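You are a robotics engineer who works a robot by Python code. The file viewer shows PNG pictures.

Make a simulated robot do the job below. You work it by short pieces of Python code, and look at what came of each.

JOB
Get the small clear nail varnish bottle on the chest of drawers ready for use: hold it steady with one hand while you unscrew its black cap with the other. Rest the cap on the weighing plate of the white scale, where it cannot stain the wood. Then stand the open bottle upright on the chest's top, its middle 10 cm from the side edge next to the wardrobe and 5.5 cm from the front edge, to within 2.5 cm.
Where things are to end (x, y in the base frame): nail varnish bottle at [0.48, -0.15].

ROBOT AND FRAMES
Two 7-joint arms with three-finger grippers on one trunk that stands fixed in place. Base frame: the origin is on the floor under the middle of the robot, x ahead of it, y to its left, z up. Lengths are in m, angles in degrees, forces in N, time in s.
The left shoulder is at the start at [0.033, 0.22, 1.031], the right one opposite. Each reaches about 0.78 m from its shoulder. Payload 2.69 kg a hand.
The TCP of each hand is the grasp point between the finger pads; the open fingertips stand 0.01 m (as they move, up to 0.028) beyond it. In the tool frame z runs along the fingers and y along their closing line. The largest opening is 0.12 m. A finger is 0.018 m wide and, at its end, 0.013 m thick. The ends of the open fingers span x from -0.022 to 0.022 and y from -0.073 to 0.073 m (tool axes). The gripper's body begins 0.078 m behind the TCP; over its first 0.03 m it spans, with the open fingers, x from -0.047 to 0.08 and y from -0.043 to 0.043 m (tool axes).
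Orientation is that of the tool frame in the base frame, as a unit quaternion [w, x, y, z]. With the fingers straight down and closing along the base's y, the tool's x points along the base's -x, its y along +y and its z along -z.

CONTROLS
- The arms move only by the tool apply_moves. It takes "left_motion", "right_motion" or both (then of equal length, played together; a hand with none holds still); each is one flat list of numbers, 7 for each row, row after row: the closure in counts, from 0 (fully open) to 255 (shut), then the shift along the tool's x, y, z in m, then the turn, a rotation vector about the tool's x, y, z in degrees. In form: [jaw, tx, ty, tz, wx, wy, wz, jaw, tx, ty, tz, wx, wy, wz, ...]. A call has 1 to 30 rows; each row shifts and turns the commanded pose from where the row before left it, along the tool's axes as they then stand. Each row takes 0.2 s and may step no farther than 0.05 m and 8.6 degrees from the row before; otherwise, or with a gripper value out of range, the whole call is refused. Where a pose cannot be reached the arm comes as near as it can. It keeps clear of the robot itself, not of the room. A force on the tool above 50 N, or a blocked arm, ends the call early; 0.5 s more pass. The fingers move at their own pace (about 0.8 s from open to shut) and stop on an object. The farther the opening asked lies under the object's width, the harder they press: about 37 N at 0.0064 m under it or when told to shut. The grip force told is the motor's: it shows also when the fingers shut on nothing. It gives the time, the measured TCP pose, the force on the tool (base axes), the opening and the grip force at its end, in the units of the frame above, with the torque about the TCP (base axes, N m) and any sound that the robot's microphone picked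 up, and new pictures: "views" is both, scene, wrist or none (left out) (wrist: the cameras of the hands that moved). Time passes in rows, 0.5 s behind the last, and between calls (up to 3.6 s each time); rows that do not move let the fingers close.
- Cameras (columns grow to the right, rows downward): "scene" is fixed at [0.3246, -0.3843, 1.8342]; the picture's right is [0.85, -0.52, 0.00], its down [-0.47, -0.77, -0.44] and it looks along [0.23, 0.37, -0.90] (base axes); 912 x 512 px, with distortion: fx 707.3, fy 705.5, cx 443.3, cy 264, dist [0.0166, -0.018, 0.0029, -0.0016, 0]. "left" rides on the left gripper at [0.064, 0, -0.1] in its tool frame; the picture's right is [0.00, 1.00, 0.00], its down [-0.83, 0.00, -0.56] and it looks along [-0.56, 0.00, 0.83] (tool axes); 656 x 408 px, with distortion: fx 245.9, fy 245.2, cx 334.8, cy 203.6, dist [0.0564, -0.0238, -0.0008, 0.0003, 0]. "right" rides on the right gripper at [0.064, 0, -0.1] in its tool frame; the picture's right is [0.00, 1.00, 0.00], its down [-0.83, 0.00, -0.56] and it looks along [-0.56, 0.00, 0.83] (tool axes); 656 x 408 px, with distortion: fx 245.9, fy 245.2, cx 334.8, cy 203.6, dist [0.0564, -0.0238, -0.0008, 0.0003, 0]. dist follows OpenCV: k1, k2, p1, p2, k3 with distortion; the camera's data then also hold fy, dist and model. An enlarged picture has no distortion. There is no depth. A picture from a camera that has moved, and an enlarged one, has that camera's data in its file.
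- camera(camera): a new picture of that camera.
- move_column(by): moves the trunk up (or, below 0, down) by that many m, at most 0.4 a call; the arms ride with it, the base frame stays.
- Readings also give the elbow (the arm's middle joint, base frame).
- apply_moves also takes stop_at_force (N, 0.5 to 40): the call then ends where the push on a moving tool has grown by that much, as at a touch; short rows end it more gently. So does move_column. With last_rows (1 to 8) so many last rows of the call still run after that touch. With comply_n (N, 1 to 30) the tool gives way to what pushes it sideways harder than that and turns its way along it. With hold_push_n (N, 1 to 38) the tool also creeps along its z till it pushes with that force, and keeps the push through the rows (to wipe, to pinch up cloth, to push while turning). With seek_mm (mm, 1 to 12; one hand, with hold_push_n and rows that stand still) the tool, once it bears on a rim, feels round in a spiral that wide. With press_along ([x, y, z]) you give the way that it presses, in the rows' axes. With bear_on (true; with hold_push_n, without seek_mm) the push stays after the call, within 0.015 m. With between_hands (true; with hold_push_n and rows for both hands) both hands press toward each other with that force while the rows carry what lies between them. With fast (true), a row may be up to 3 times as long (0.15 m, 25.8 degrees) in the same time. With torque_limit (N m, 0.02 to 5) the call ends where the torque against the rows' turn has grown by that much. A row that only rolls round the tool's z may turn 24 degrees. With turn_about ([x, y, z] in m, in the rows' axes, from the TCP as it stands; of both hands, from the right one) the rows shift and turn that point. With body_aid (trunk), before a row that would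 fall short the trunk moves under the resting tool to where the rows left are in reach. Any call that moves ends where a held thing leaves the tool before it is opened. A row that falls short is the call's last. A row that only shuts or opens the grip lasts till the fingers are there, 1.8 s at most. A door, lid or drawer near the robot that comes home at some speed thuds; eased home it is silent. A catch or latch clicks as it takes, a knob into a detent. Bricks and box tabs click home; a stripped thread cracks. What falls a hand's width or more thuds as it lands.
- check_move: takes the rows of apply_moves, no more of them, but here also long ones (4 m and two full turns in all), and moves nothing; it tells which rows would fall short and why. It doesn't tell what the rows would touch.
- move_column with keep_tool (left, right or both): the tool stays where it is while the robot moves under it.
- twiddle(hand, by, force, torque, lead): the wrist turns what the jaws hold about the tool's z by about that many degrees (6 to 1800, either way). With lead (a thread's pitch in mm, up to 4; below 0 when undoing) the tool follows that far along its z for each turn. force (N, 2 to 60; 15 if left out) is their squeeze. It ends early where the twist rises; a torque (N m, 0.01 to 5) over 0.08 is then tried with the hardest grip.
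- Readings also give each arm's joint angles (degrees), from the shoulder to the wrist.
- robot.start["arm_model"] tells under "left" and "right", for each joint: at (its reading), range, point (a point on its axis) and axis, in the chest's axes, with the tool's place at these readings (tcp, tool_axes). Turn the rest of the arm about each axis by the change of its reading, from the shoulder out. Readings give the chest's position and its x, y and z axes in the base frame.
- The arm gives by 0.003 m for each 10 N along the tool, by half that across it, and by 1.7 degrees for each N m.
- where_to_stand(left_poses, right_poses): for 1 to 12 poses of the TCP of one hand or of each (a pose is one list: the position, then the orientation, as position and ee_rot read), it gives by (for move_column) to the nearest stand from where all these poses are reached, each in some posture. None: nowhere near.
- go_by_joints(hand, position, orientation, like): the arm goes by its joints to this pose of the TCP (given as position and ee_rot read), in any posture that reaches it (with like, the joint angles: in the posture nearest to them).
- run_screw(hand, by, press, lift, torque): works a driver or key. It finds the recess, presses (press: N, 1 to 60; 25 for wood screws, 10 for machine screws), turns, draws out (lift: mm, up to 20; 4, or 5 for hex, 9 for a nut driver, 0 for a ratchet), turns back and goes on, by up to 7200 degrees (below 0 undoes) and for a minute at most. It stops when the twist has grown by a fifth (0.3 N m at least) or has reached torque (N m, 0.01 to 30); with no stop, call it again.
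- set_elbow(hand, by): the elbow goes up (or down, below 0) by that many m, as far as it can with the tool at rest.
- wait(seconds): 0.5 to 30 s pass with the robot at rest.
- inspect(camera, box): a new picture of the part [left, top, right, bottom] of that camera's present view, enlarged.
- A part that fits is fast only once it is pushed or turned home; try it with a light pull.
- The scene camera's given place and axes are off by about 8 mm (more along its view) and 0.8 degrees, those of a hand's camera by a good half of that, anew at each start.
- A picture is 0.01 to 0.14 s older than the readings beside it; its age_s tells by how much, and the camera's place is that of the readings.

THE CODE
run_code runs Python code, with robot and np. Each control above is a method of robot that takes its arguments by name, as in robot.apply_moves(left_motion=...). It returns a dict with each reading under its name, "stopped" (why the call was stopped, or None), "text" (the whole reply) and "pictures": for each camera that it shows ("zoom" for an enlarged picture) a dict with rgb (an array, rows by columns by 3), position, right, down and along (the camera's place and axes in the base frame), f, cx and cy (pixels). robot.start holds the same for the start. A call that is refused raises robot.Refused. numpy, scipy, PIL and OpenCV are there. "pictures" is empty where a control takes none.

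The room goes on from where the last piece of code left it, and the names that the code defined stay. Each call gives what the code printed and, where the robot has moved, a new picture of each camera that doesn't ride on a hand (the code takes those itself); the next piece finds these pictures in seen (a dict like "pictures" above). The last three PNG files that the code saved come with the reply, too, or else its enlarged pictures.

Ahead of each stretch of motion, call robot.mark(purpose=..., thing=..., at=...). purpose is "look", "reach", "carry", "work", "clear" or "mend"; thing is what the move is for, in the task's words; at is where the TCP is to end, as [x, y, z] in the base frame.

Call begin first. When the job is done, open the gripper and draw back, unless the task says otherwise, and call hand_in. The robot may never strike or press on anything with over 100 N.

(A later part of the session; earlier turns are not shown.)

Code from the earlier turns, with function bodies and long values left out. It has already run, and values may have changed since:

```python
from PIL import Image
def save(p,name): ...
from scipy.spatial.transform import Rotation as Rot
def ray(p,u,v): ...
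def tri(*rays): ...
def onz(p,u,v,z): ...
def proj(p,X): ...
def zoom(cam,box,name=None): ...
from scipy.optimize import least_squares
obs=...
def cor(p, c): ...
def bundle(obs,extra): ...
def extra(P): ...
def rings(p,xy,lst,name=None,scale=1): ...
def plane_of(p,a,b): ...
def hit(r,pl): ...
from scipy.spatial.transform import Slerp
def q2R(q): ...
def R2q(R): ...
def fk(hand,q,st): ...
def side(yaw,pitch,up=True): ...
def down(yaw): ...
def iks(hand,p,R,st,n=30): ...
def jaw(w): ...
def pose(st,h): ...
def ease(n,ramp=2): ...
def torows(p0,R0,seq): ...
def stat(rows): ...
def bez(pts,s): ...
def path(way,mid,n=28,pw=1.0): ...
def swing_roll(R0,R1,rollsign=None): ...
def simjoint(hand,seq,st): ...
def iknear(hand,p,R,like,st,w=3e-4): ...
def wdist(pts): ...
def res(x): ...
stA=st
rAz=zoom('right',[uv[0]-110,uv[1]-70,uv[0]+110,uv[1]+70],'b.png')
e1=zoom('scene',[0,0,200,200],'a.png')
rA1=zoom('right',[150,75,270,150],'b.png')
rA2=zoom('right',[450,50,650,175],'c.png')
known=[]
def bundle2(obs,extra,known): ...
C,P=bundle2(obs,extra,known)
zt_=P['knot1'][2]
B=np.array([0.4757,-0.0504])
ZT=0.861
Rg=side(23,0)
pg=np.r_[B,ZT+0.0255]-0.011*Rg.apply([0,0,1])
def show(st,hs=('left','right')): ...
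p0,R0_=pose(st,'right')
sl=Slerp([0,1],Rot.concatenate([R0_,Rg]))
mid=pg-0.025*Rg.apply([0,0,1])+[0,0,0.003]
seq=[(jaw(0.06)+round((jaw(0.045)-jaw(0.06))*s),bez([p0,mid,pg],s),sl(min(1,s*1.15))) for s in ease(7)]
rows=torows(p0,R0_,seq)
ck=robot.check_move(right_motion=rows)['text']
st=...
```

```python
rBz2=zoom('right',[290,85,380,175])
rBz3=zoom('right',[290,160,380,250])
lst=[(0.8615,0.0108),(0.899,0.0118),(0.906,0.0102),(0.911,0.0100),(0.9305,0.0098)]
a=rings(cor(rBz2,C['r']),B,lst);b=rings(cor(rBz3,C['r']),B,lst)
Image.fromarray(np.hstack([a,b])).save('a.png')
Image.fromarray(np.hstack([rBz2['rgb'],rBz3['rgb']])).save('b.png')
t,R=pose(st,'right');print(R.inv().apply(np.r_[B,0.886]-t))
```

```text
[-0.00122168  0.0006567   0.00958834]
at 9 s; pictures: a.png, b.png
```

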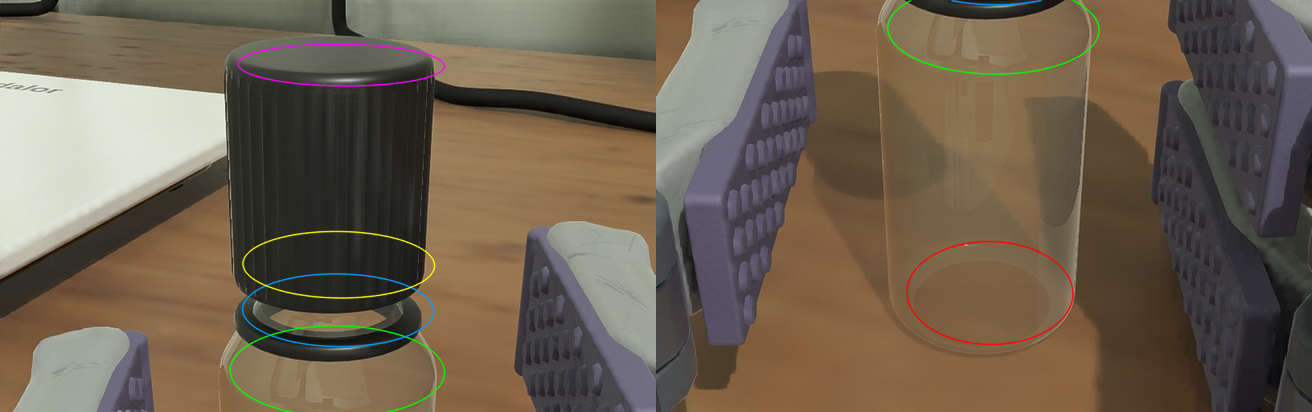

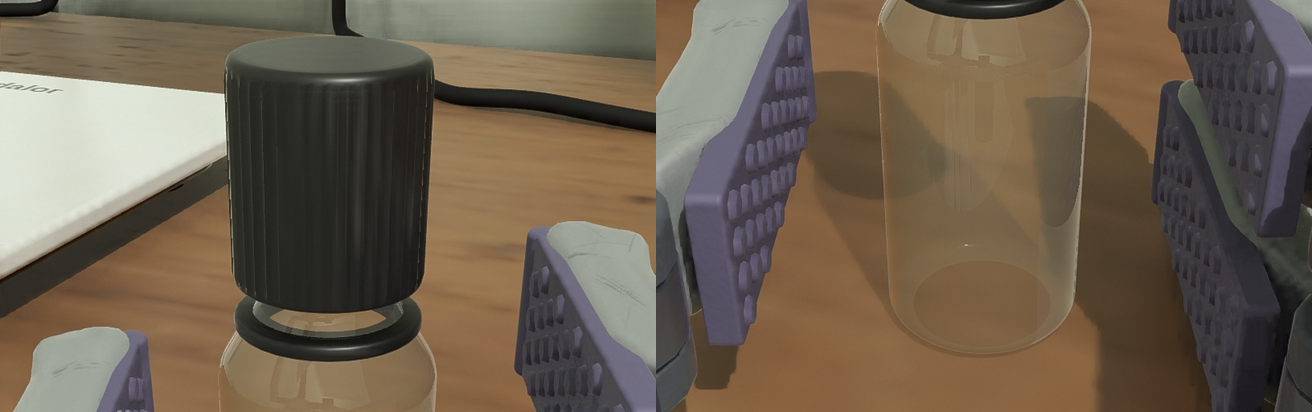

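```python
rows=[190,-0.0015,-0.0003,0,0,0,0, 222,0,0,0,0,0,0, 222,0,0,0,0,0,0]
st=robot.apply_moves(right_motion=rows,views='wrist');show(st,['right'])
stG=st;rG=st['pictures']['right']
rGz=zoom('right',[200,80,470,280],'a.png')
sG=zoom('scene',[340,270,500,400],'b.png')
```

```text
t 10.7 stopped None
right ('position', [0.4648, -0.0539, 0.8859]) ('ee_rot', [-0.138, 0.693, 0.14, 0.694]) ('force', [0.2, 0.1, 0.6]) ('mean force', [0.08, 0.06, 0.5]) ('torque', [0.01, -0.01, 0.03]) ('grip_width', 0.0233) ('gripper_force', 36.6) ('joint angles', [55.8, 42.1, 111.8, 131.2, -31.6, 55.7, 76.8]) ('elbow', [0.184, -0.3965, 0.8523]) ("joints allow a turn about the tool's z of", [140.0, -350.0])
at 11 s; pictures: scene, a.png, b.png
```

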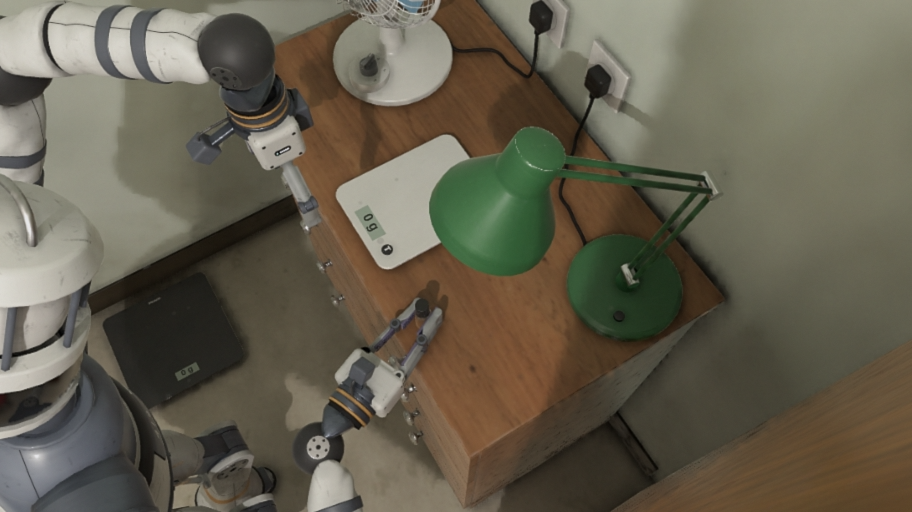

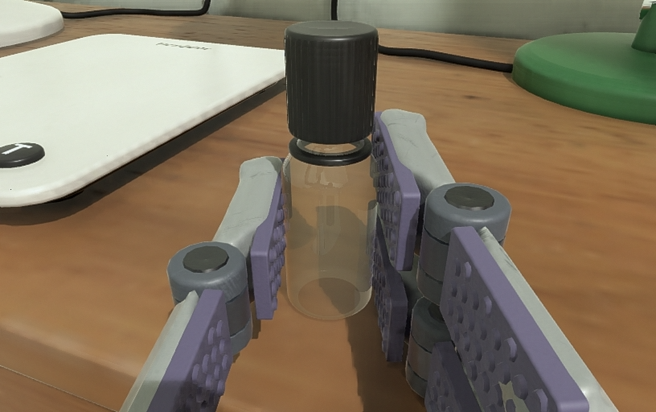

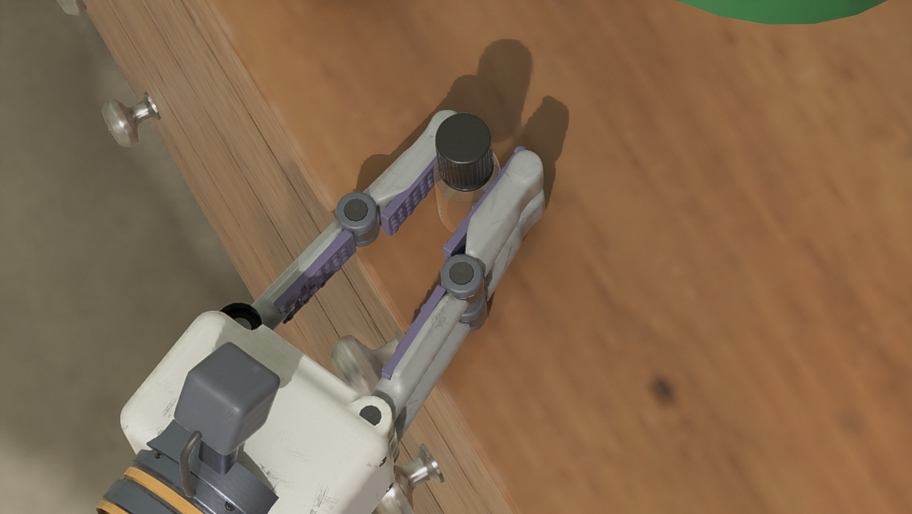

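```python
tG,RG=pose(stG,'right')
inR_top=np.array([0.0456,0,0.0112]); inR_base=np.array([-0.0255,0,0.0112])
H=np.array([0.45,0.035]);Rh=side(28,0);ph=np.r_[H,0.916]-0.0112*Rh.apply([0,0,1])
pL,RL=pose(st,'left');RLc=down(-62);captop=ph+Rh.apply(inR_top)
preL=captop+[0,0,0.027+0.012]
n=12;slr=Slerp([0,1],Rot.concatenate([RG,Rh]));sll=Slerp([0,1],Rot.concatenate([RL,RLc]))
er=np.r_[ease(9),1,1,1];el=ease(n)
seqR=[(222,bez([tG,tG+[0,0,0.035],ph+[0,-0.03,0.0],ph],s),slr(min(s,1))) for s in er]
seqL=[(round(jaw(0.04)*min(1,s*1.4)),bez([pL,preL+[0,0,0.07],preL],s),sll(min(s,1))) for s in el]
rr,rl=torows(tG,RG,seqR),torows(pL,RL,seqL);print(stat(rr),stat(rl),preL)
ck=robot.check_move(left_motion=rl,right_motion=rr)['text'];print(ck)
if 'short' not in ck:
    robot.mark(purpose='reach',thing='black cap',at=[float(v) for v in captop+[0,0,0.01]])
    st=robot.apply_moves(left_motion=rl,right_motion=rr,views='wrist');show(st)
    stH=st;lH=st['pictures']['left'];rH=st['pictures']['right']
    Image.fromarray(np.hstack([lH['rgb'],rH['rgb']])).save('a.png')
    lHz=zoom('left',[255,110,415,230]);rHz=zoom('right',[235,20,435,180])
    Image.fromarray(np.hstack([lHz['rgb'],rHz['rgb']])).save('b.png')
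```

```text
(12, np.float64(0.0166), np.float64(0.76)) (12, np.float64(0.0189), np.float64(6.2)) [0.45   0.035  1.0006]
every row is in reach
t 13.6 stopped None
left ('position', [0.451, 0.0357, 1.0015]) ('ee_rot', [0.0, 0.513, 0.858, 0.001]) ('force', [-0.3, -1.1, 0.4]) ('torque', [0.0, 0.0, 0.0]) ('grip_width', 0.0414) ('gripper_force', 0.0) ('joint angles', [146.7, 7.7, 65.3, 68.3, -48.4, -89.8, -9.8]) ('elbow', [0.2685, 0.2313, 1.2032]) ("joints allow a turn about the tool's z of", [170.0, -210.0])
right ('position', [0.4405, 0.0288, 0.9168]) ('ee_rot', [-0.173, 0.684, 0.173, 0.687]) ('force', [-0.2, 0.2, 0.0]) ('torque', [0.01, 0.02, 0.01]) ('grip_width', 0.0233) ('gripper_force', 36.8) ('joint angles', [60.9, 28.1, 108.2, 131.3, -26.5, 63.1, 67.7]) ('elbow', [0.2197, -0.3348, 0.8414]) ("joints allow a turn about the tool's z of", [160.0, -320.0])
at 14 s; pictures: scene, a.png, b.png
```

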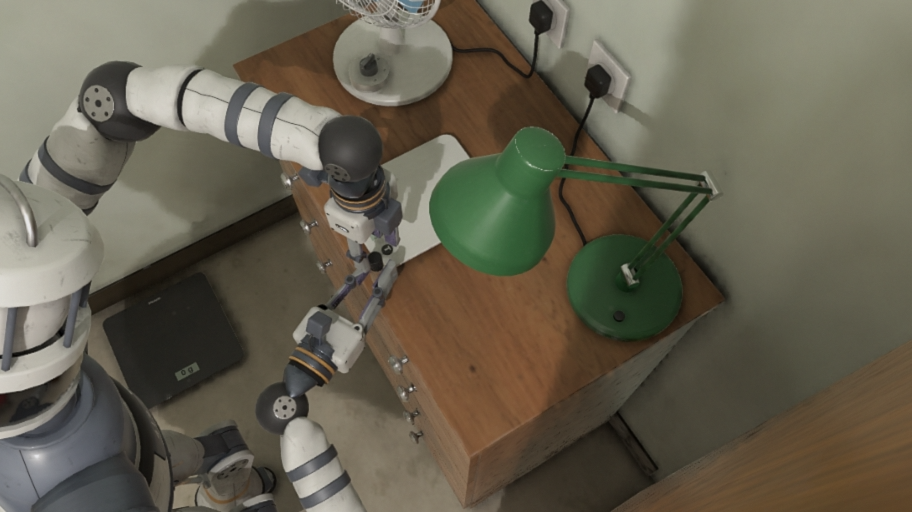

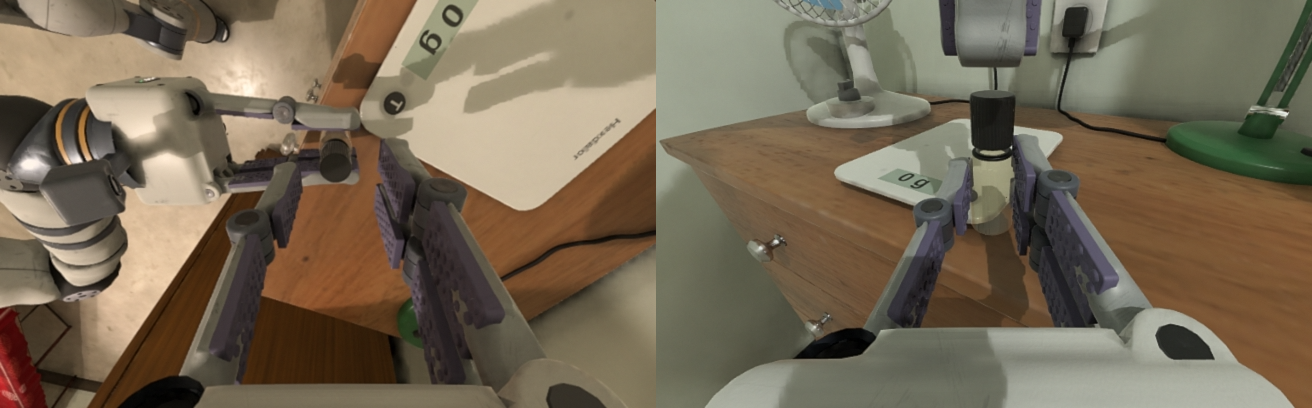

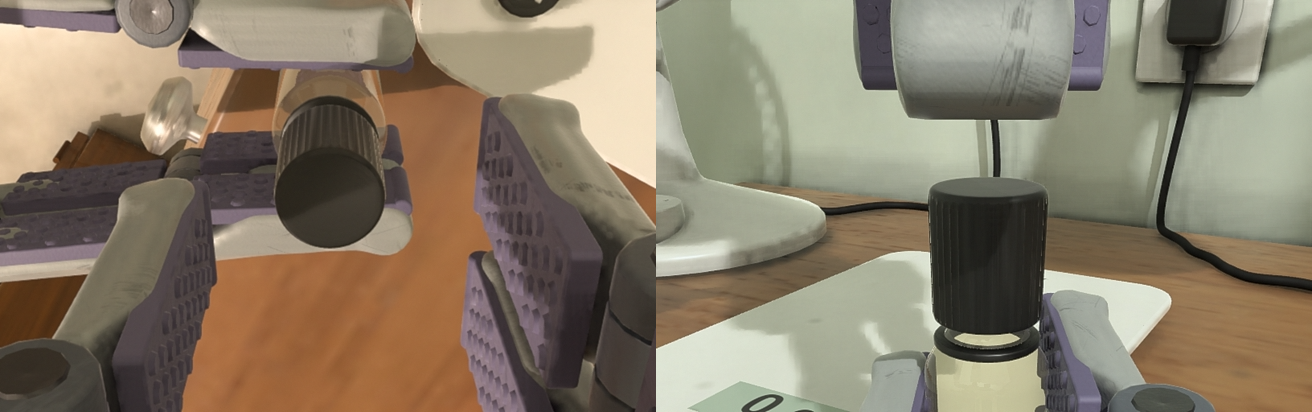

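```python
d=np.array([-0.0008,-0.002,0.028]);e=np.diff(np.r_[0,ease(4,1)])
rows=[]
for k,j in zip(e,(174,180,186,187)): rows+=[j]+list(map(float,d*k))+[0,0,0]
st=robot.apply_moves(left_motion=rows);show(st)
def two(name,lb=[255,120,415,240],rb=[255,60,415,190]):
    a=zoom('left',lb);b=zoom('right',rb)
    Image.fromarray(np.hstack([a['rgb'],b['rgb']])).save(name);return a,b
lI,rI=two('a.png');stI=st
sI=zoom('scene',[330,215,430,305],'b.png')
```

```text
t 14.8 stopped None
left ('position', [0.4498, 0.034, 0.9731]) ('ee_rot', [-0.002, 0.515, 0.857, 0.0]) ('force', [-0.2, 0.4, 0.2]) ('torque', [-0.01, -0.01, -0.01]) ('grip_width', 0.0324) ('gripper_force', 0.0) ('joint angles', [145.2, 8.5, 63.8, 72.5, -49.2, -85.5, -8.4]) ('elbow', [0.2738, 0.2364, 1.1976]) ("joints allow a turn about the tool's z of", [170.0, -210.0])
right ('position', [0.4404, 0.0287, 0.9169]) ('ee_rot', [-0.173, 0.684, 0.173, 0.687]) ('force', [0.5, -0.3, 0.3]) ('torque', [-0.02, 0.01, -0.01]) ('grip_width', 0.0233) ('gripper_force', 36.1) ('joint angles', [60.9, 28.1, 108.2, 131.3, -26.5, 63.1, 67.7]) ('elbow', [0.2197, -0.3348, 0.8414])
at 15 s; pictures: scene, a.png, b.png
```

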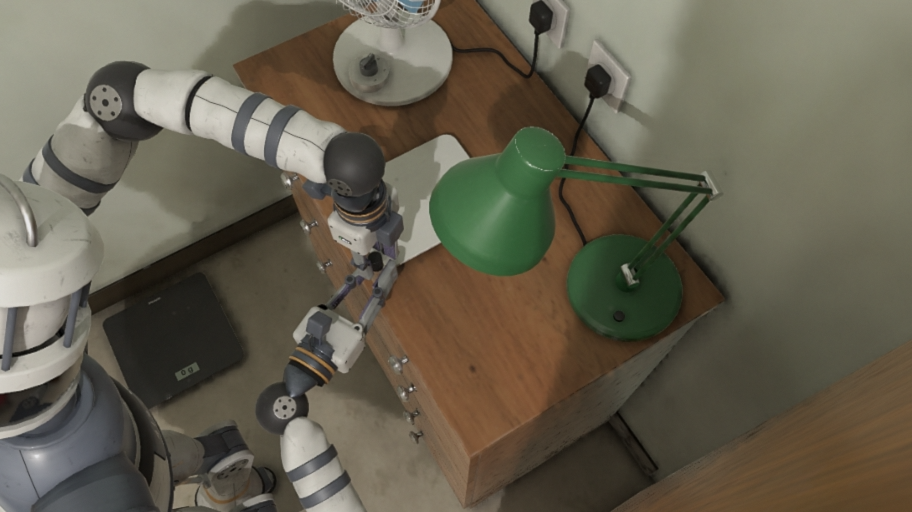

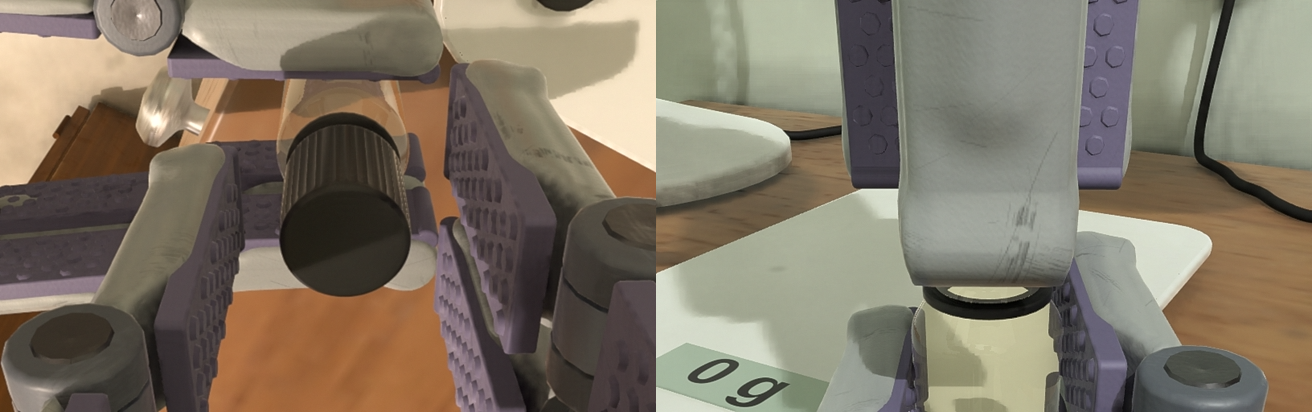

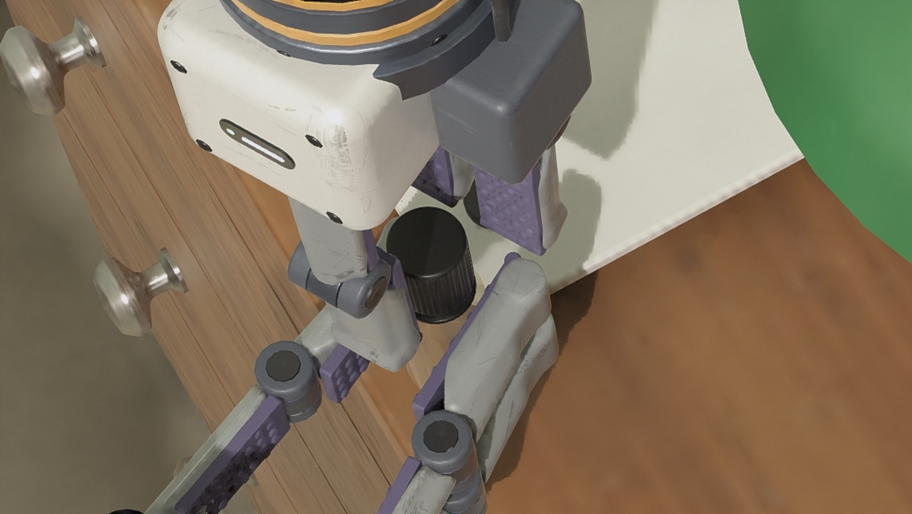

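```python
t,R=pose(st,'right');zR=R.apply([0,0,1])
print('far tips',hit(ray(cor(rI,C['r']),330,189),(t+zR*(0.0107+0.0162),zR)))
robot.mark(purpose='work',thing='black cap',at=[0.45,0.034,0.977])
st=robot.apply_moves(left_motion=[230,0,0,0,0,0,0]*2);show(st)
lJ,rJ=two('a.png');stJ=st
```

```text
far tips [0.46354671 0.04219754 0.94621409]
t 16.1 stopped None
left ('position', [0.45, 0.0339, 0.9731]) ('ee_rot', [-0.001, 0.514, 0.858, -0.001]) ('force', [-0.5, 0.0, -0.1]) ('mean force', [-0.09, -0.14, 0.23]) ('torque', [0.01, 0.01, 0.02]) ('grip_width', 0.0183) ('gripper_force', 36.4) ('joint angles', [145.2, 8.4, 63.8, 72.5, -49.2, -85.5, -8.3]) ('elbow', [0.2738, 0.2364, 1.1976]) ("joints allow a turn about the tool's z of", [170.0, -210.0])
right ('position', [0.4406, 0.0288, 0.9167]) ('ee_rot', [-0.173, 0.685, 0.172, 0.686]) ('force', [1.5, 1.0, -0.7]) ('mean force', [0.17, 0.34, -0.55]) ('torque', [0.03, -0.01, -0.02]) ('grip_width', 0.0233) ('gripper_force', 36.6) ('joint angles', [60.9, 28.1, 108.2, 131.2, -26.5, 63.2, 67.7]) ('elbow', [0.2197, -0.3348, 0.8414])
at 16 s; pictures: scene, a.png
```

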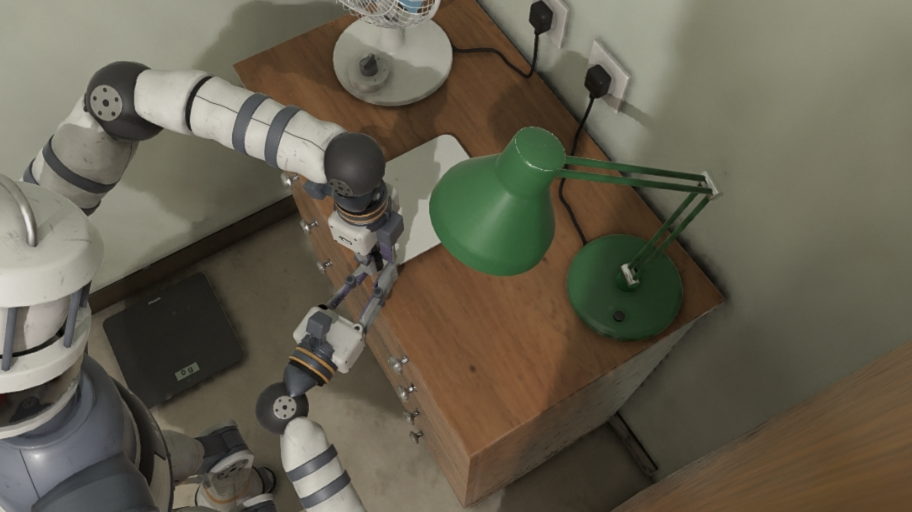

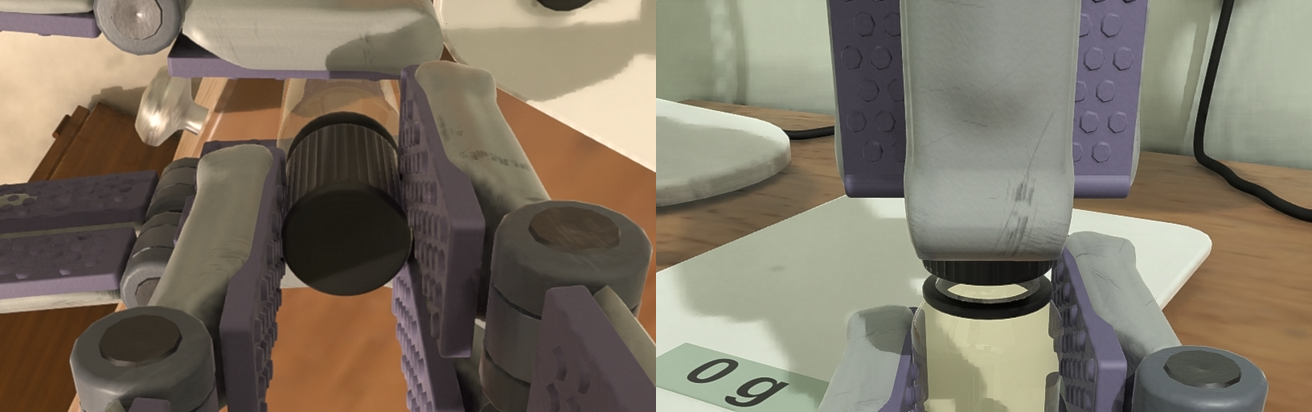

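```python
st=robot.twiddle(hand='left',by=-540,force=35,torque=0.8,lead=-2.5);print(st['text'])
lK,rK=two('a.png');stK=st
sK=zoom('scene',[330,215,430,305],'b.png')
```

```text
time: 36.2
left_position: [0.4496, 0.0339, 0.9816]
left_ee_rot: [0.002, 0.858, -0.513, 0.004]
left_force: [0.8, 0.1, 0.4]
left_torque: [0.01, 0.01, 0.01]
left_grip_width: 0.0183
left_gripper_force: 37.1
left_joint angles: [165.4, -12.8, 20.7, 72.5, -0.7, -72.2, 142.6]
left_elbow: [0.205, 0.1441, 1.2565]
right_position: [0.4406, 0.0291, 0.9166]
right_ee_rot: [-0.172, 0.686, 0.171, 0.686]
right_force: [0.2, 0.1, -0.6]
right_torque: [-0.02, 0.0, -0.03]
right_grip_width: 0.0229
right_gripper_force: 35.8
right_joint angles: [60.7, 28.0, 108.1, 131.0, -26.7, 63.2, 67.8]
right_elbow: [0.2203, -0.3311, 0.8407]
trunk travel left (down, up): [-0.396, 0.042]
chest position: [0.0139, 0.0004, 1.0389]
chest axes: [[0.9509, 0.0, -0.3096], [0.0, 1.0, 0.0], [0.3096, 0.0, 0.9509]]
fingers rolled: -540.0
strokes: 4
stopped: it has come off its thread and is still held
at 36 s; pictures: scene, a.png, b.png
```

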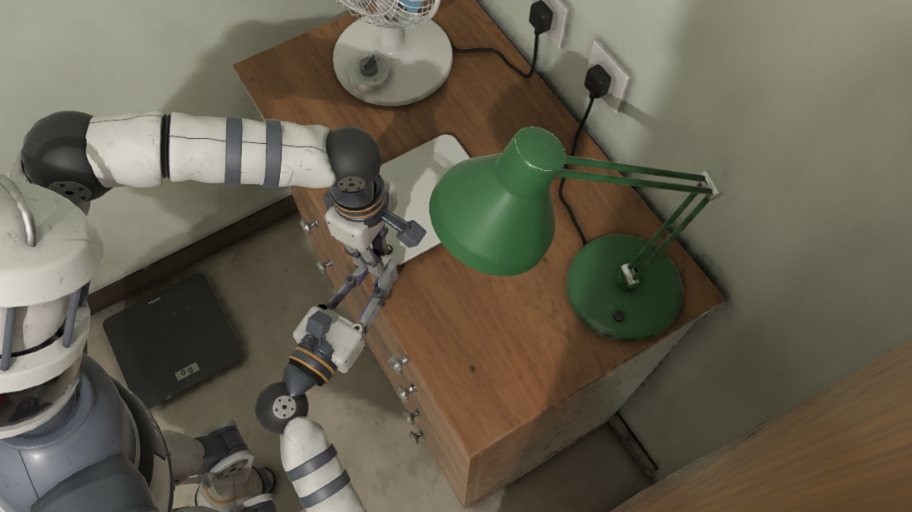

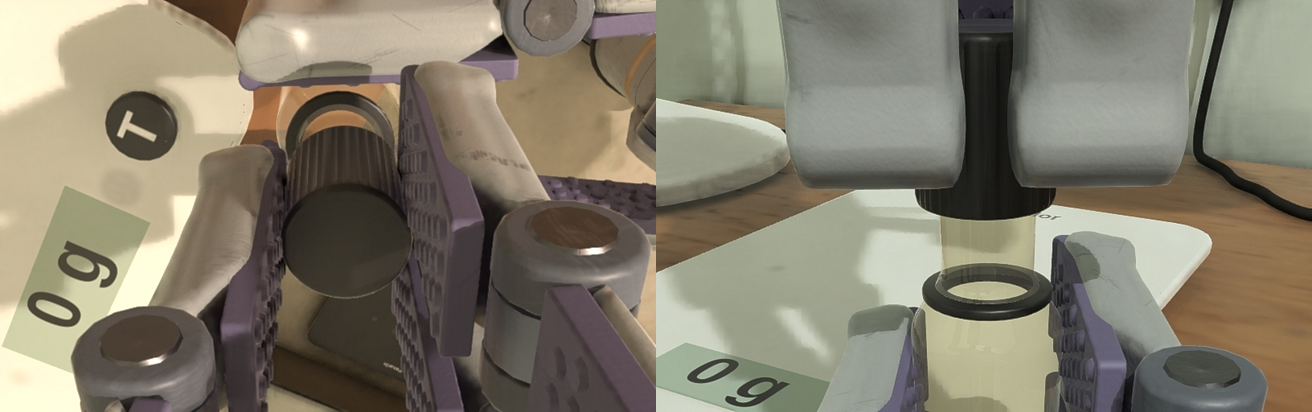

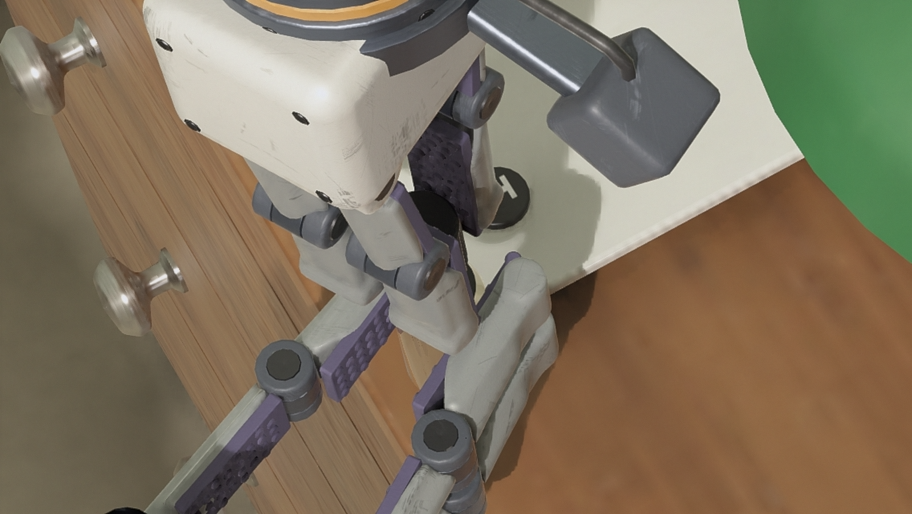

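```python
pL,RL=pose(st,'left');RLs=down(118);tgt=np.array([0.578,0.13,0.918])
up=pL+[0,0,0.021];sll=Slerp([0,1],Rot.concatenate([RL,RLs]))
seq=[(230,pL+[0,0,h],RL) for h in (0.005,0.013,0.021)]
ctrl=[up,up+[0,0,0.035],np.r_[tgt[:2],1.02],tgt]
uu=np.linspace(0,1,200);pp=np.array([bez(ctrl,a) for a in uu]);LL=np.r_[0,np.cumsum(np.linalg.norm(np.diff(pp,axis=0),axis=1))];LL/=LL[-1]
seq+=[(230,bez(ctrl,np.interp(s,LL,uu)),sll(min(s,1))) for s in ease(11)]
rows=torows(pL,RL,seq);ck=robot.check_move(left_motion=rows)['text'];print(stat(rows),ck)
if 'short' not in ck:
    robot.mark(purpose='carry',thing='black cap',at=[0.578,0.13,0.910])
    st=robot.apply_moves(left_motion=rows,views='wrist');show(st);stM=st
    lM=st['pictures']['left'];rM=robot.camera(camera='right')['pictures']['right']
    Image.fromarray(np.hstack([lM['rgb'],rM['rgb']])).save('a.png')
    lMz,rMz=two('b.png',rb=[245,80,405,190])
```

```text
(14, np.float64(0.0245), np.float64(0.06)) every row is in reach
t 39.0 stopped None
left ('position', [0.5696, 0.1269, 0.9548]) ('ee_rot', [0.001, 0.858, -0.513, 0.002]) ('force', [-0.7, -0.8, -0.2]) ('torque', [-0.02, -0.05, 0.0]) ('grip_width', 0.0183) ('gripper_force', 36.7) ('joint angles', [126.8, -8.4, 15.6, 9.1, -12.0, -99.7, 129.1]) ('elbow', [0.3083, 0.1703, 1.0984]) ('hand out of reach, approached as far as the arm can', 'row 12 (row 12: the arm is stretched; short by 0.013 m and 0.0 degrees)') ("joints allow a turn about the tool's z of", [300.0, -40.0])
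right ('position', [0.4406, 0.0292, 0.9165]) ('ee_rot', [-0.171, 0.686, 0.171, 0.686]) ('force', [0.7, 1.1, 0.7]) ('torque', [-0.01, -0.04, -0.01]) ('grip_width', 0.0229) ('gripper_force', 35.4) ('joint angles', [60.5, 28.0, 108.1, 130.9, -26.8, 63.0, 68.0]) ('elbow', [0.2218, -0.3344, 0.8403])
at 39 s; pictures: scene, a.png, b.png
```

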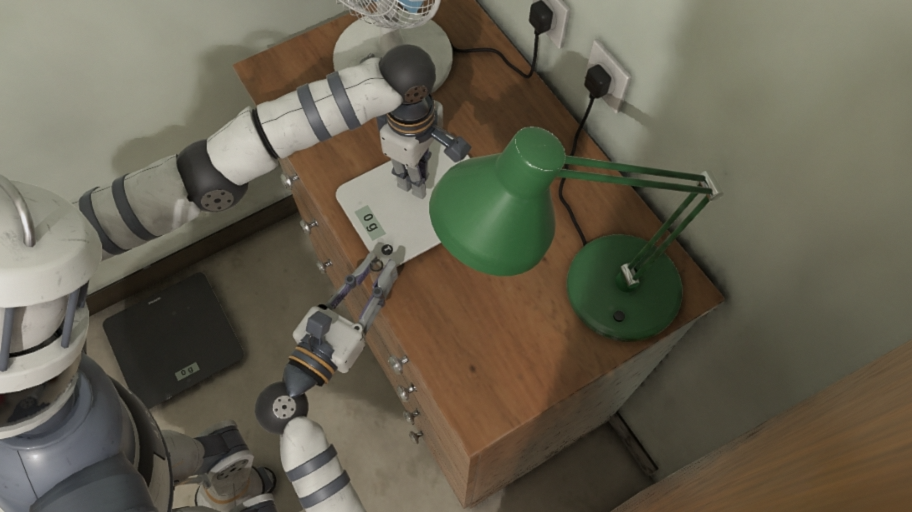

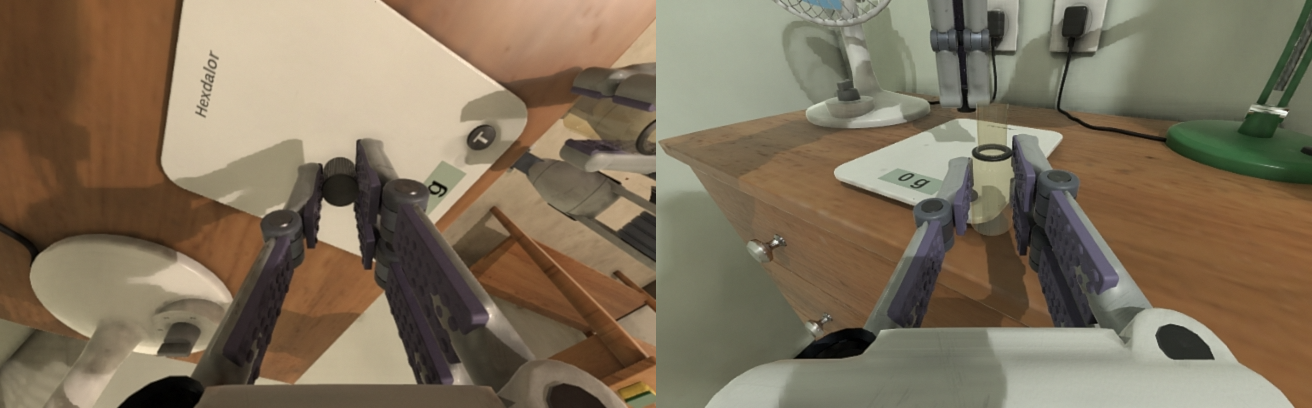

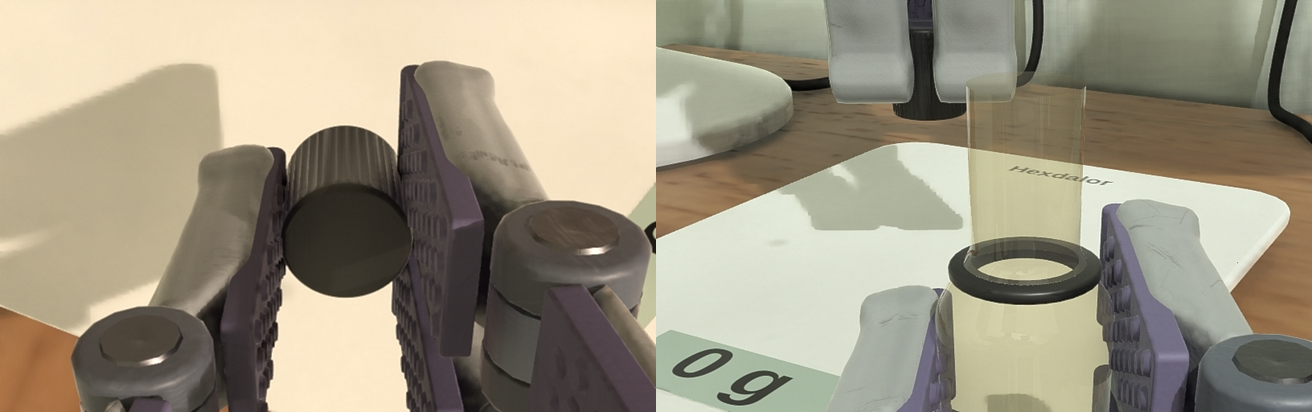

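```python
pL,RL=pose(st,'left');tgt=np.array([0.564,0.128,0.917]);sll=Slerp([0,1],Rot.concatenate([RL,RLs]))
seq=[(230,pL+(tgt-pL)*s,sll(min(s,1))) for s in ease(4,1)]
rows=torows(pL,RL,seq);ck=robot.check_move(left_motion=rows+[230,0,0,0.01,0,0,0])['text'];print(ck)
robot.mark(purpose='carry',thing='black cap',at=[0.564,0.128,0.910])
st=robot.apply_moves(left_motion=rows);show(st,['left'])
if np.linalg.norm(np.array(st['left_position'])-tgt)<0.004:
    st=robot.apply_moves(left_motion=[230,0,0,0.0012,0,0,0]*9,stop_at_force=2.0);show(st,['left'])
stN=st
lN,rN=two('a.png',rb=[255,85,375,165])
sN=zoom('scene',[360,150,470,240],'b.png')
```

```text
every row is in reach
t 40.2 stopped None
left ('position', [0.5627, 0.1278, 0.9153]) ('ee_rot', [-0.001, 0.857, -0.515, 0.0]) ('force', [-1.0, 0.4, -0.1]) ('torque', [0.01, 0.03, 0.01]) ('grip_width', 0.0183) ('gripper_force', 37.2) ('joint angles', [136.8, -6.0, 13.0, 37.1, -8.6, -81.8, 130.9]) ('elbow', [0.2987, 0.1812, 1.1479]) ("joints allow a turn about the tool's z of", [310.0, -50.0])
t 42.0 stopped stopped in row 7 (left hand): the force on the tool changed by as much as was asked; the commanded pose now lies on the row's line, as far along as the tool got
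left ('position', [0.5629, 0.1284, 0.9126]) ('ee_rot', [0.0, 0.857, -0.515, 0.0]) ('force', [0.9, -0.4, 0.6]) ('torque', [-0.02, 0.02, -0.03]) ('grip_width', 0.0183) ('gripper_force', 37.1) ('joint angles', [136.8, -6.0, 12.9, 37.9, -8.5, -81.0, 130.9]) ('elbow', [0.2987, 0.1812, 1.1479]) ("joints allow a turn about the tool's z of", [310.0, -50.0])
stopped in row 7 (left hand) the force on the tool changed by as much as was asked; the commanded pose now lies on the row's line, as far along as the tool got
at 42 s; pictures: scene, a.png, b.png
```

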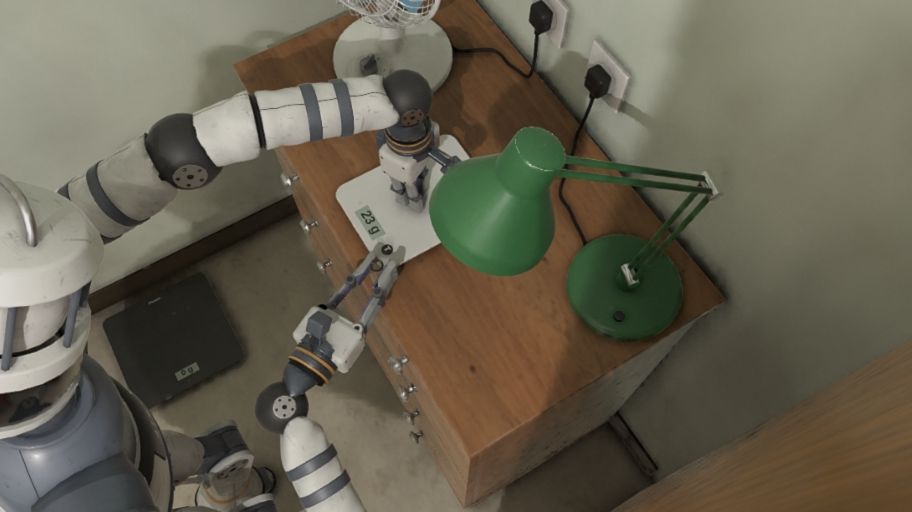

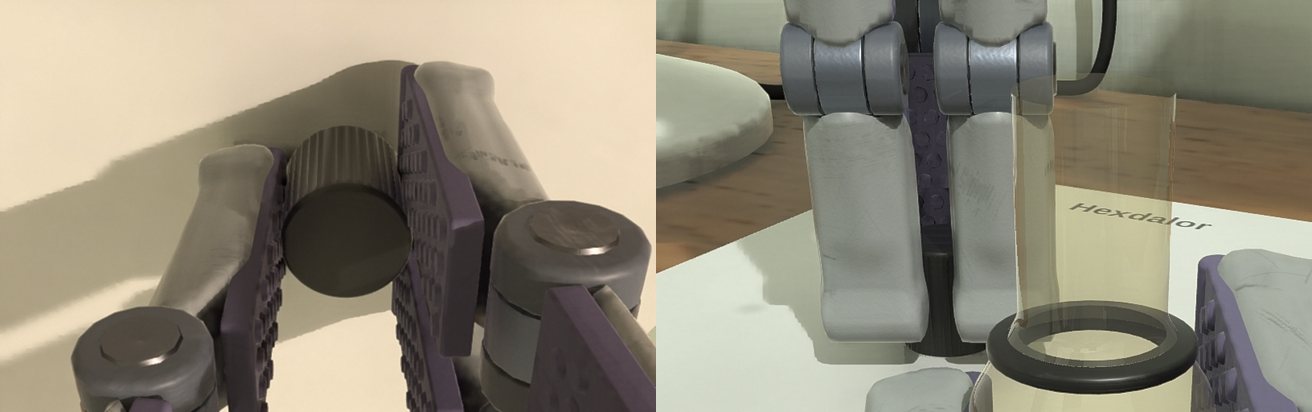

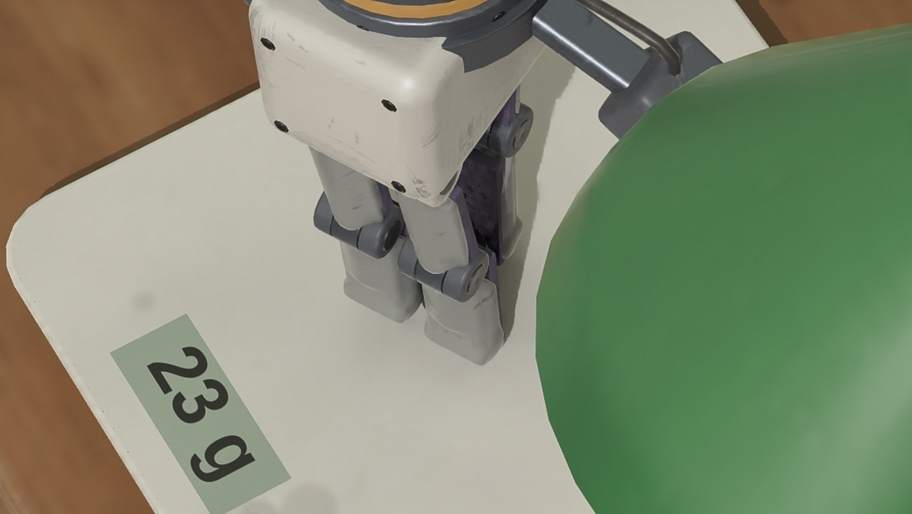

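```python
pL,RL=pose(st,'left');end=np.array([0.44,0.19,1.03])
up=pL+[0,0,0.028]
seq=[(jaw(0.04),pL,RL)]+[(jaw(0.04),pL+[0,0,h],RL) for h in (0.006,0.016,0.028)]
seq+=[(round(jaw(0.04)*(1-min(1,s*1.2))),bez([up,up+[-0.005,0,0.05],end],s),RL) for s in (0.15,0.3,0.45,0.6,0.74,0.86,0.95,1.0)]
rows=torows(pL,RL,seq);ck=robot.check_move(left_motion=rows)['text'];print(stat(rows),ck)
if 'short' not in ck:
    robot.mark(purpose='clear',thing='black cap',at=[float(v) for v in end])
    st=robot.apply_moves(left_motion=rows);show(st)
sO=zoom('scene',[330,150,490,290],'a.png')
rO=zoom('right',[200,80,470,280],'b.png')
```

```text
(12, np.float64(0.0281), np.float64(0.0)) every row is in reach
t 45.4 stopped None
left ('position', [0.4409, 0.1884, 1.0279]) ('ee_rot', [0.0, 0.856, -0.516, 0.002]) ('force', [0.3, -0.2, -0.4]) ('torque', [-0.01, 0.03, 0.01]) ('grip_width', 0.1201) ('gripper_force', 0.1) ('joint angles', [169.4, 16.1, 28.1, 80.9, -26.6, -80.2, 141.9]) ('elbow', [0.1883, 0.2853, 1.271]) ("joints allow a turn about the tool's z of", [340.0, -30.0])
right ('position', [0.4405, 0.0292, 0.9167]) ('ee_rot', [-0.173, 0.686, 0.172, 0.686]) ('force', [-0.2, 0.1, 0.5]) ('torque', [0.0, -0.02, 0.01]) ('grip_width', 0.0229) ('gripper_force', 35.7) ('joint angles', [60.6, 27.9, 108.1, 131.0, -26.7, 63.1, 67.9]) ('elbow', [0.2224, -0.3342, 0.8417])
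at 45 s; pictures: scene, a.png, b.png
```

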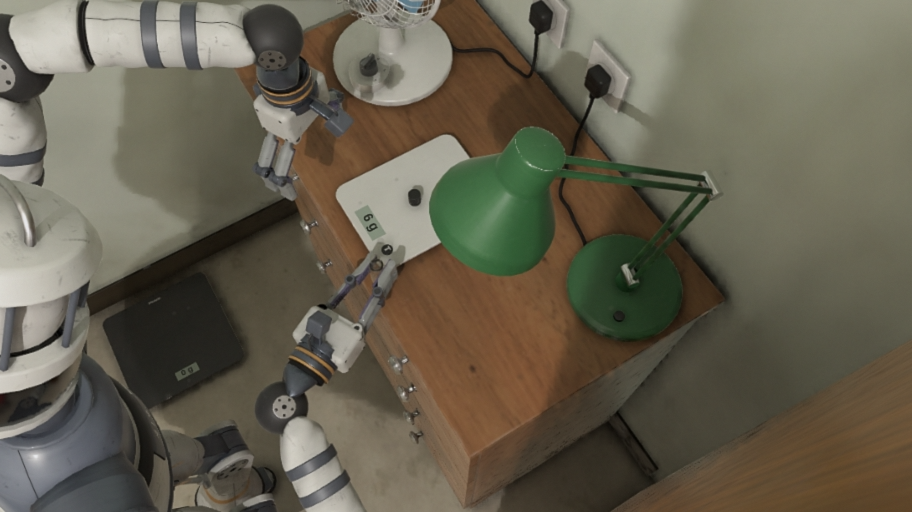

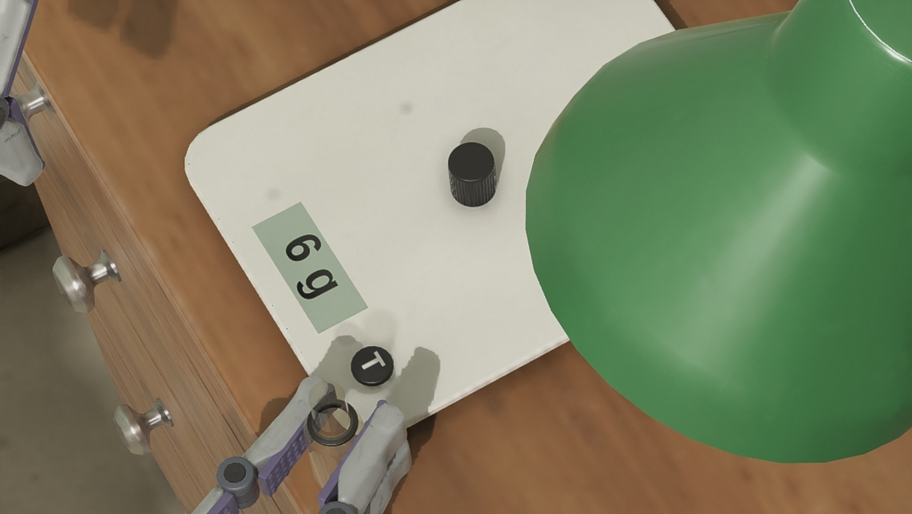

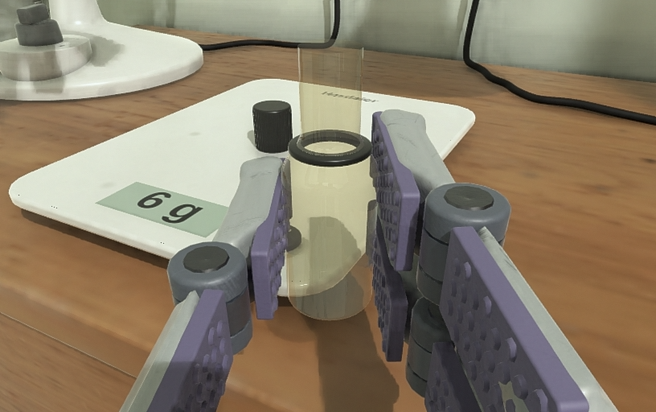

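```python
p0,R0_=pose(st,'right');Rf=side(19,0);F=np.array([0.484,-0.150])
pf=np.r_[F,0.8859]-0.0112*Rf.apply([0,0,1]);hov=pf+[0,0,0.006]
sl=Slerp([0,1],Rot.concatenate([R0_,Rf]))
ctrl=[p0,p0+[0.015,-0.09,0.003],hov+[0,0,0.035],hov]
seq=[(222,bez(ctrl,s),sl(min(1,s*1.2))) for s in ease(11)]
rows=torows(p0,R0_,seq);ck=robot.check_move(right_motion=rows)['text'];print(stat(rows),ck,hov)
if 'short' not in ck:
    robot.mark(purpose='carry',thing='nail varnish bottle',at=[float(v) for v in pf])
    st=robot.apply_moves(right_motion=rows);show(st,['right'])
    if st['stopped'] is None and np.linalg.norm(np.array(st['right_position'])-hov)<0.004:
        k=int(np.ceil((st['right_position'][2]-0.8859+0.0012)/0.001))
        st=robot.apply_moves(right_motion=[222,-0.001,0,0,0,0,0]*k,stop_at_force=2.0);show(st,['right'])
rP=zoom('right',[200,80,470,280],'a.png')
sP=zoom('scene',[380,310,560,470],'b.png')
```

```text
(11, np.float64(0.0299), np.float64(1.23)) every row is in reach [ 0.47341019 -0.15364636  0.8919    ]
t 47.9 stopped None
right ('position', [0.4728, -0.153, 0.8918]) ('ee_rot', [-0.116, 0.697, 0.118, 0.698]) ('force', [-0.2, -0.4, 0.1]) ('torque', [-0.06, -0.01, 0.01]) ('grip_width', 0.0229) ('gripper_force', 35.8) ('joint angles', [50.7, 60.4, 119.7, 133.9, -32.7, 46.7, 88.1]) ('elbow', [0.1326, -0.4599, 0.9009]) ("joints allow a turn about the tool's z of", [110.0, -360.0])
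t 49.8 stopped stopped in row 7 (right hand): the force on the tool changed by as much as was asked; the commanded pose now lies on the row's line, as far along as the tool got
right ('position', [0.4735, -0.1536, 0.8854]) ('ee_rot', [-0.117, 0.696, 0.12, 0.698]) ('force', [-0.4, -0.4, 0.8]) ('torque', [0.02, -0.01, 0.03]) ('grip_width', 0.0229) ('gripper_force', 35.7) ('joint angles', [50.1, 60.2, 119.5, 133.3, -34.0, 46.4, 88.9]) ('elbow', [0.1335, -0.4598, 0.9014]) ("joints allow a turn about the tool's z of", [100.0, -360.0])
stopped in row 7 (right hand) the force on the tool changed by as much as was asked; the commanded pose now lies on the row's line, as far along as the tool got
at 50 s; pictures: scene, a.png, b.png
```

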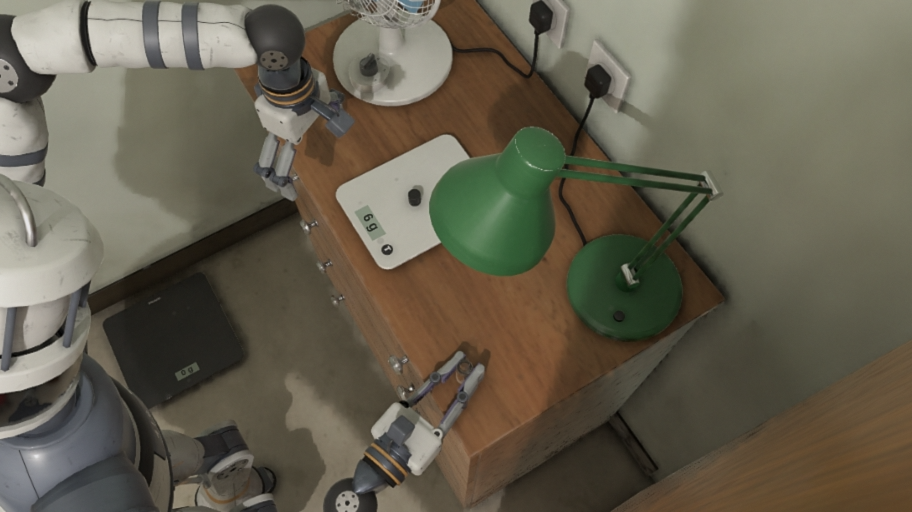

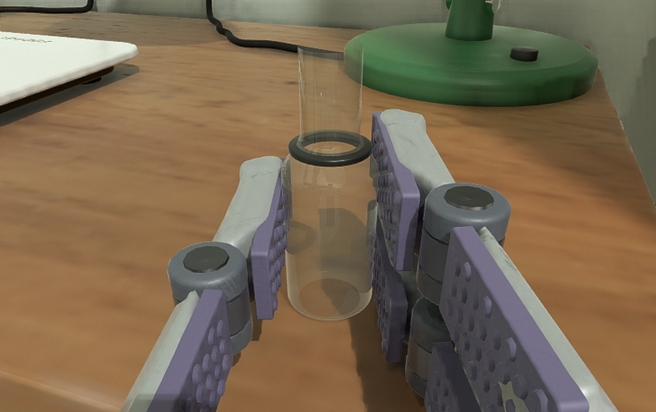

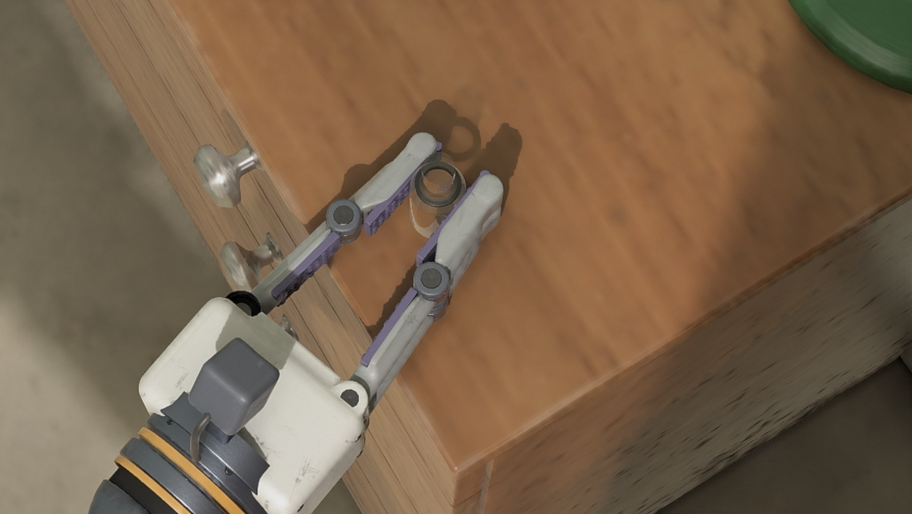

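```python
p0,R0_=pose(st,'right');end=np.array([0.445,-0.163,1.02]);Re=side(19,45)
sl=Slerp([0,1],Rot.concatenate([R0_,Re]))
seq=[(jaw(0.055),p0,R0_)]+[(round(jaw(0.055)*(1-min(1,s*2))),bez([p0,p0+[0,0,0.04],p0+[0,0,0.08],end],s),sl(min(1,s))) for s in ease(10)]
rows=torows(p0,R0_,seq);ck=robot.check_move(right_motion=rows)['text'];print(stat(rows),ck)
o=simjoint('right',seq,st);print(o[:,3].max())
if 'short' not in ck and o[:,3].max()<143.5:
    robot.mark(purpose='clear',thing='nail varnish bottle',at=[float(v) for v in end])
    st=robot.apply_moves(right_motion=rows,views='wrist');show(st)
    rQ=st['pictures']['right'];save(rQ,'a.png')
    uv=proj(rQ,np.r_[F,0.89])[0]
    rQz=zoom('right',[uv[0]-80,uv[1]-50,uv[0]+80,uv[1]+50]);rings(cor(rQz,C['r']),F,[(0.861,0.0118),(0.905,0.0102)],'b.png')
    sQ=zoom('scene',[380,310,560,470],'c.png')
```

```text
(11, np.float64(0.0201), np.float64(5.64)) every row is in reach
140.0
t 53.0 stopped None
left ('position', [0.4409, 0.1881, 1.028]) ('ee_rot', [0.0, 0.856, -0.517, 0.0]) ('force', [-0.2, -0.4, 0.6]) ('torque', [-0.01, 0.0, 0.0]) ('grip_width', 0.1201) ('gripper_force', 0.1) ('joint angles', [169.5, 16.0, 28.1, 80.6, -26.4, -80.5, 141.9]) ('elbow', [0.1889, 0.2906, 1.2677])
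right ('position', [0.4436, -0.1635, 1.0215]) ('ee_rot', [-0.064, 0.911, 0.148, 0.379]) ('force', [0.6, -0.6, 0.4]) ('torque', [0.01, 0.01, 0.04]) ('grip_width', 0.1201) ('gripper_force', 0.1) ('joint angles', [108.2, 53.5, 123.6, 127.1, 74.0, 89.5, 51.2]) ('elbow', [0.226, -0.4382, 1.0491]) ("joints allow a turn about the tool's z of", [120.0, -220.0])
at 53 s; pictures: scene, a.png, b.png, c.png
```

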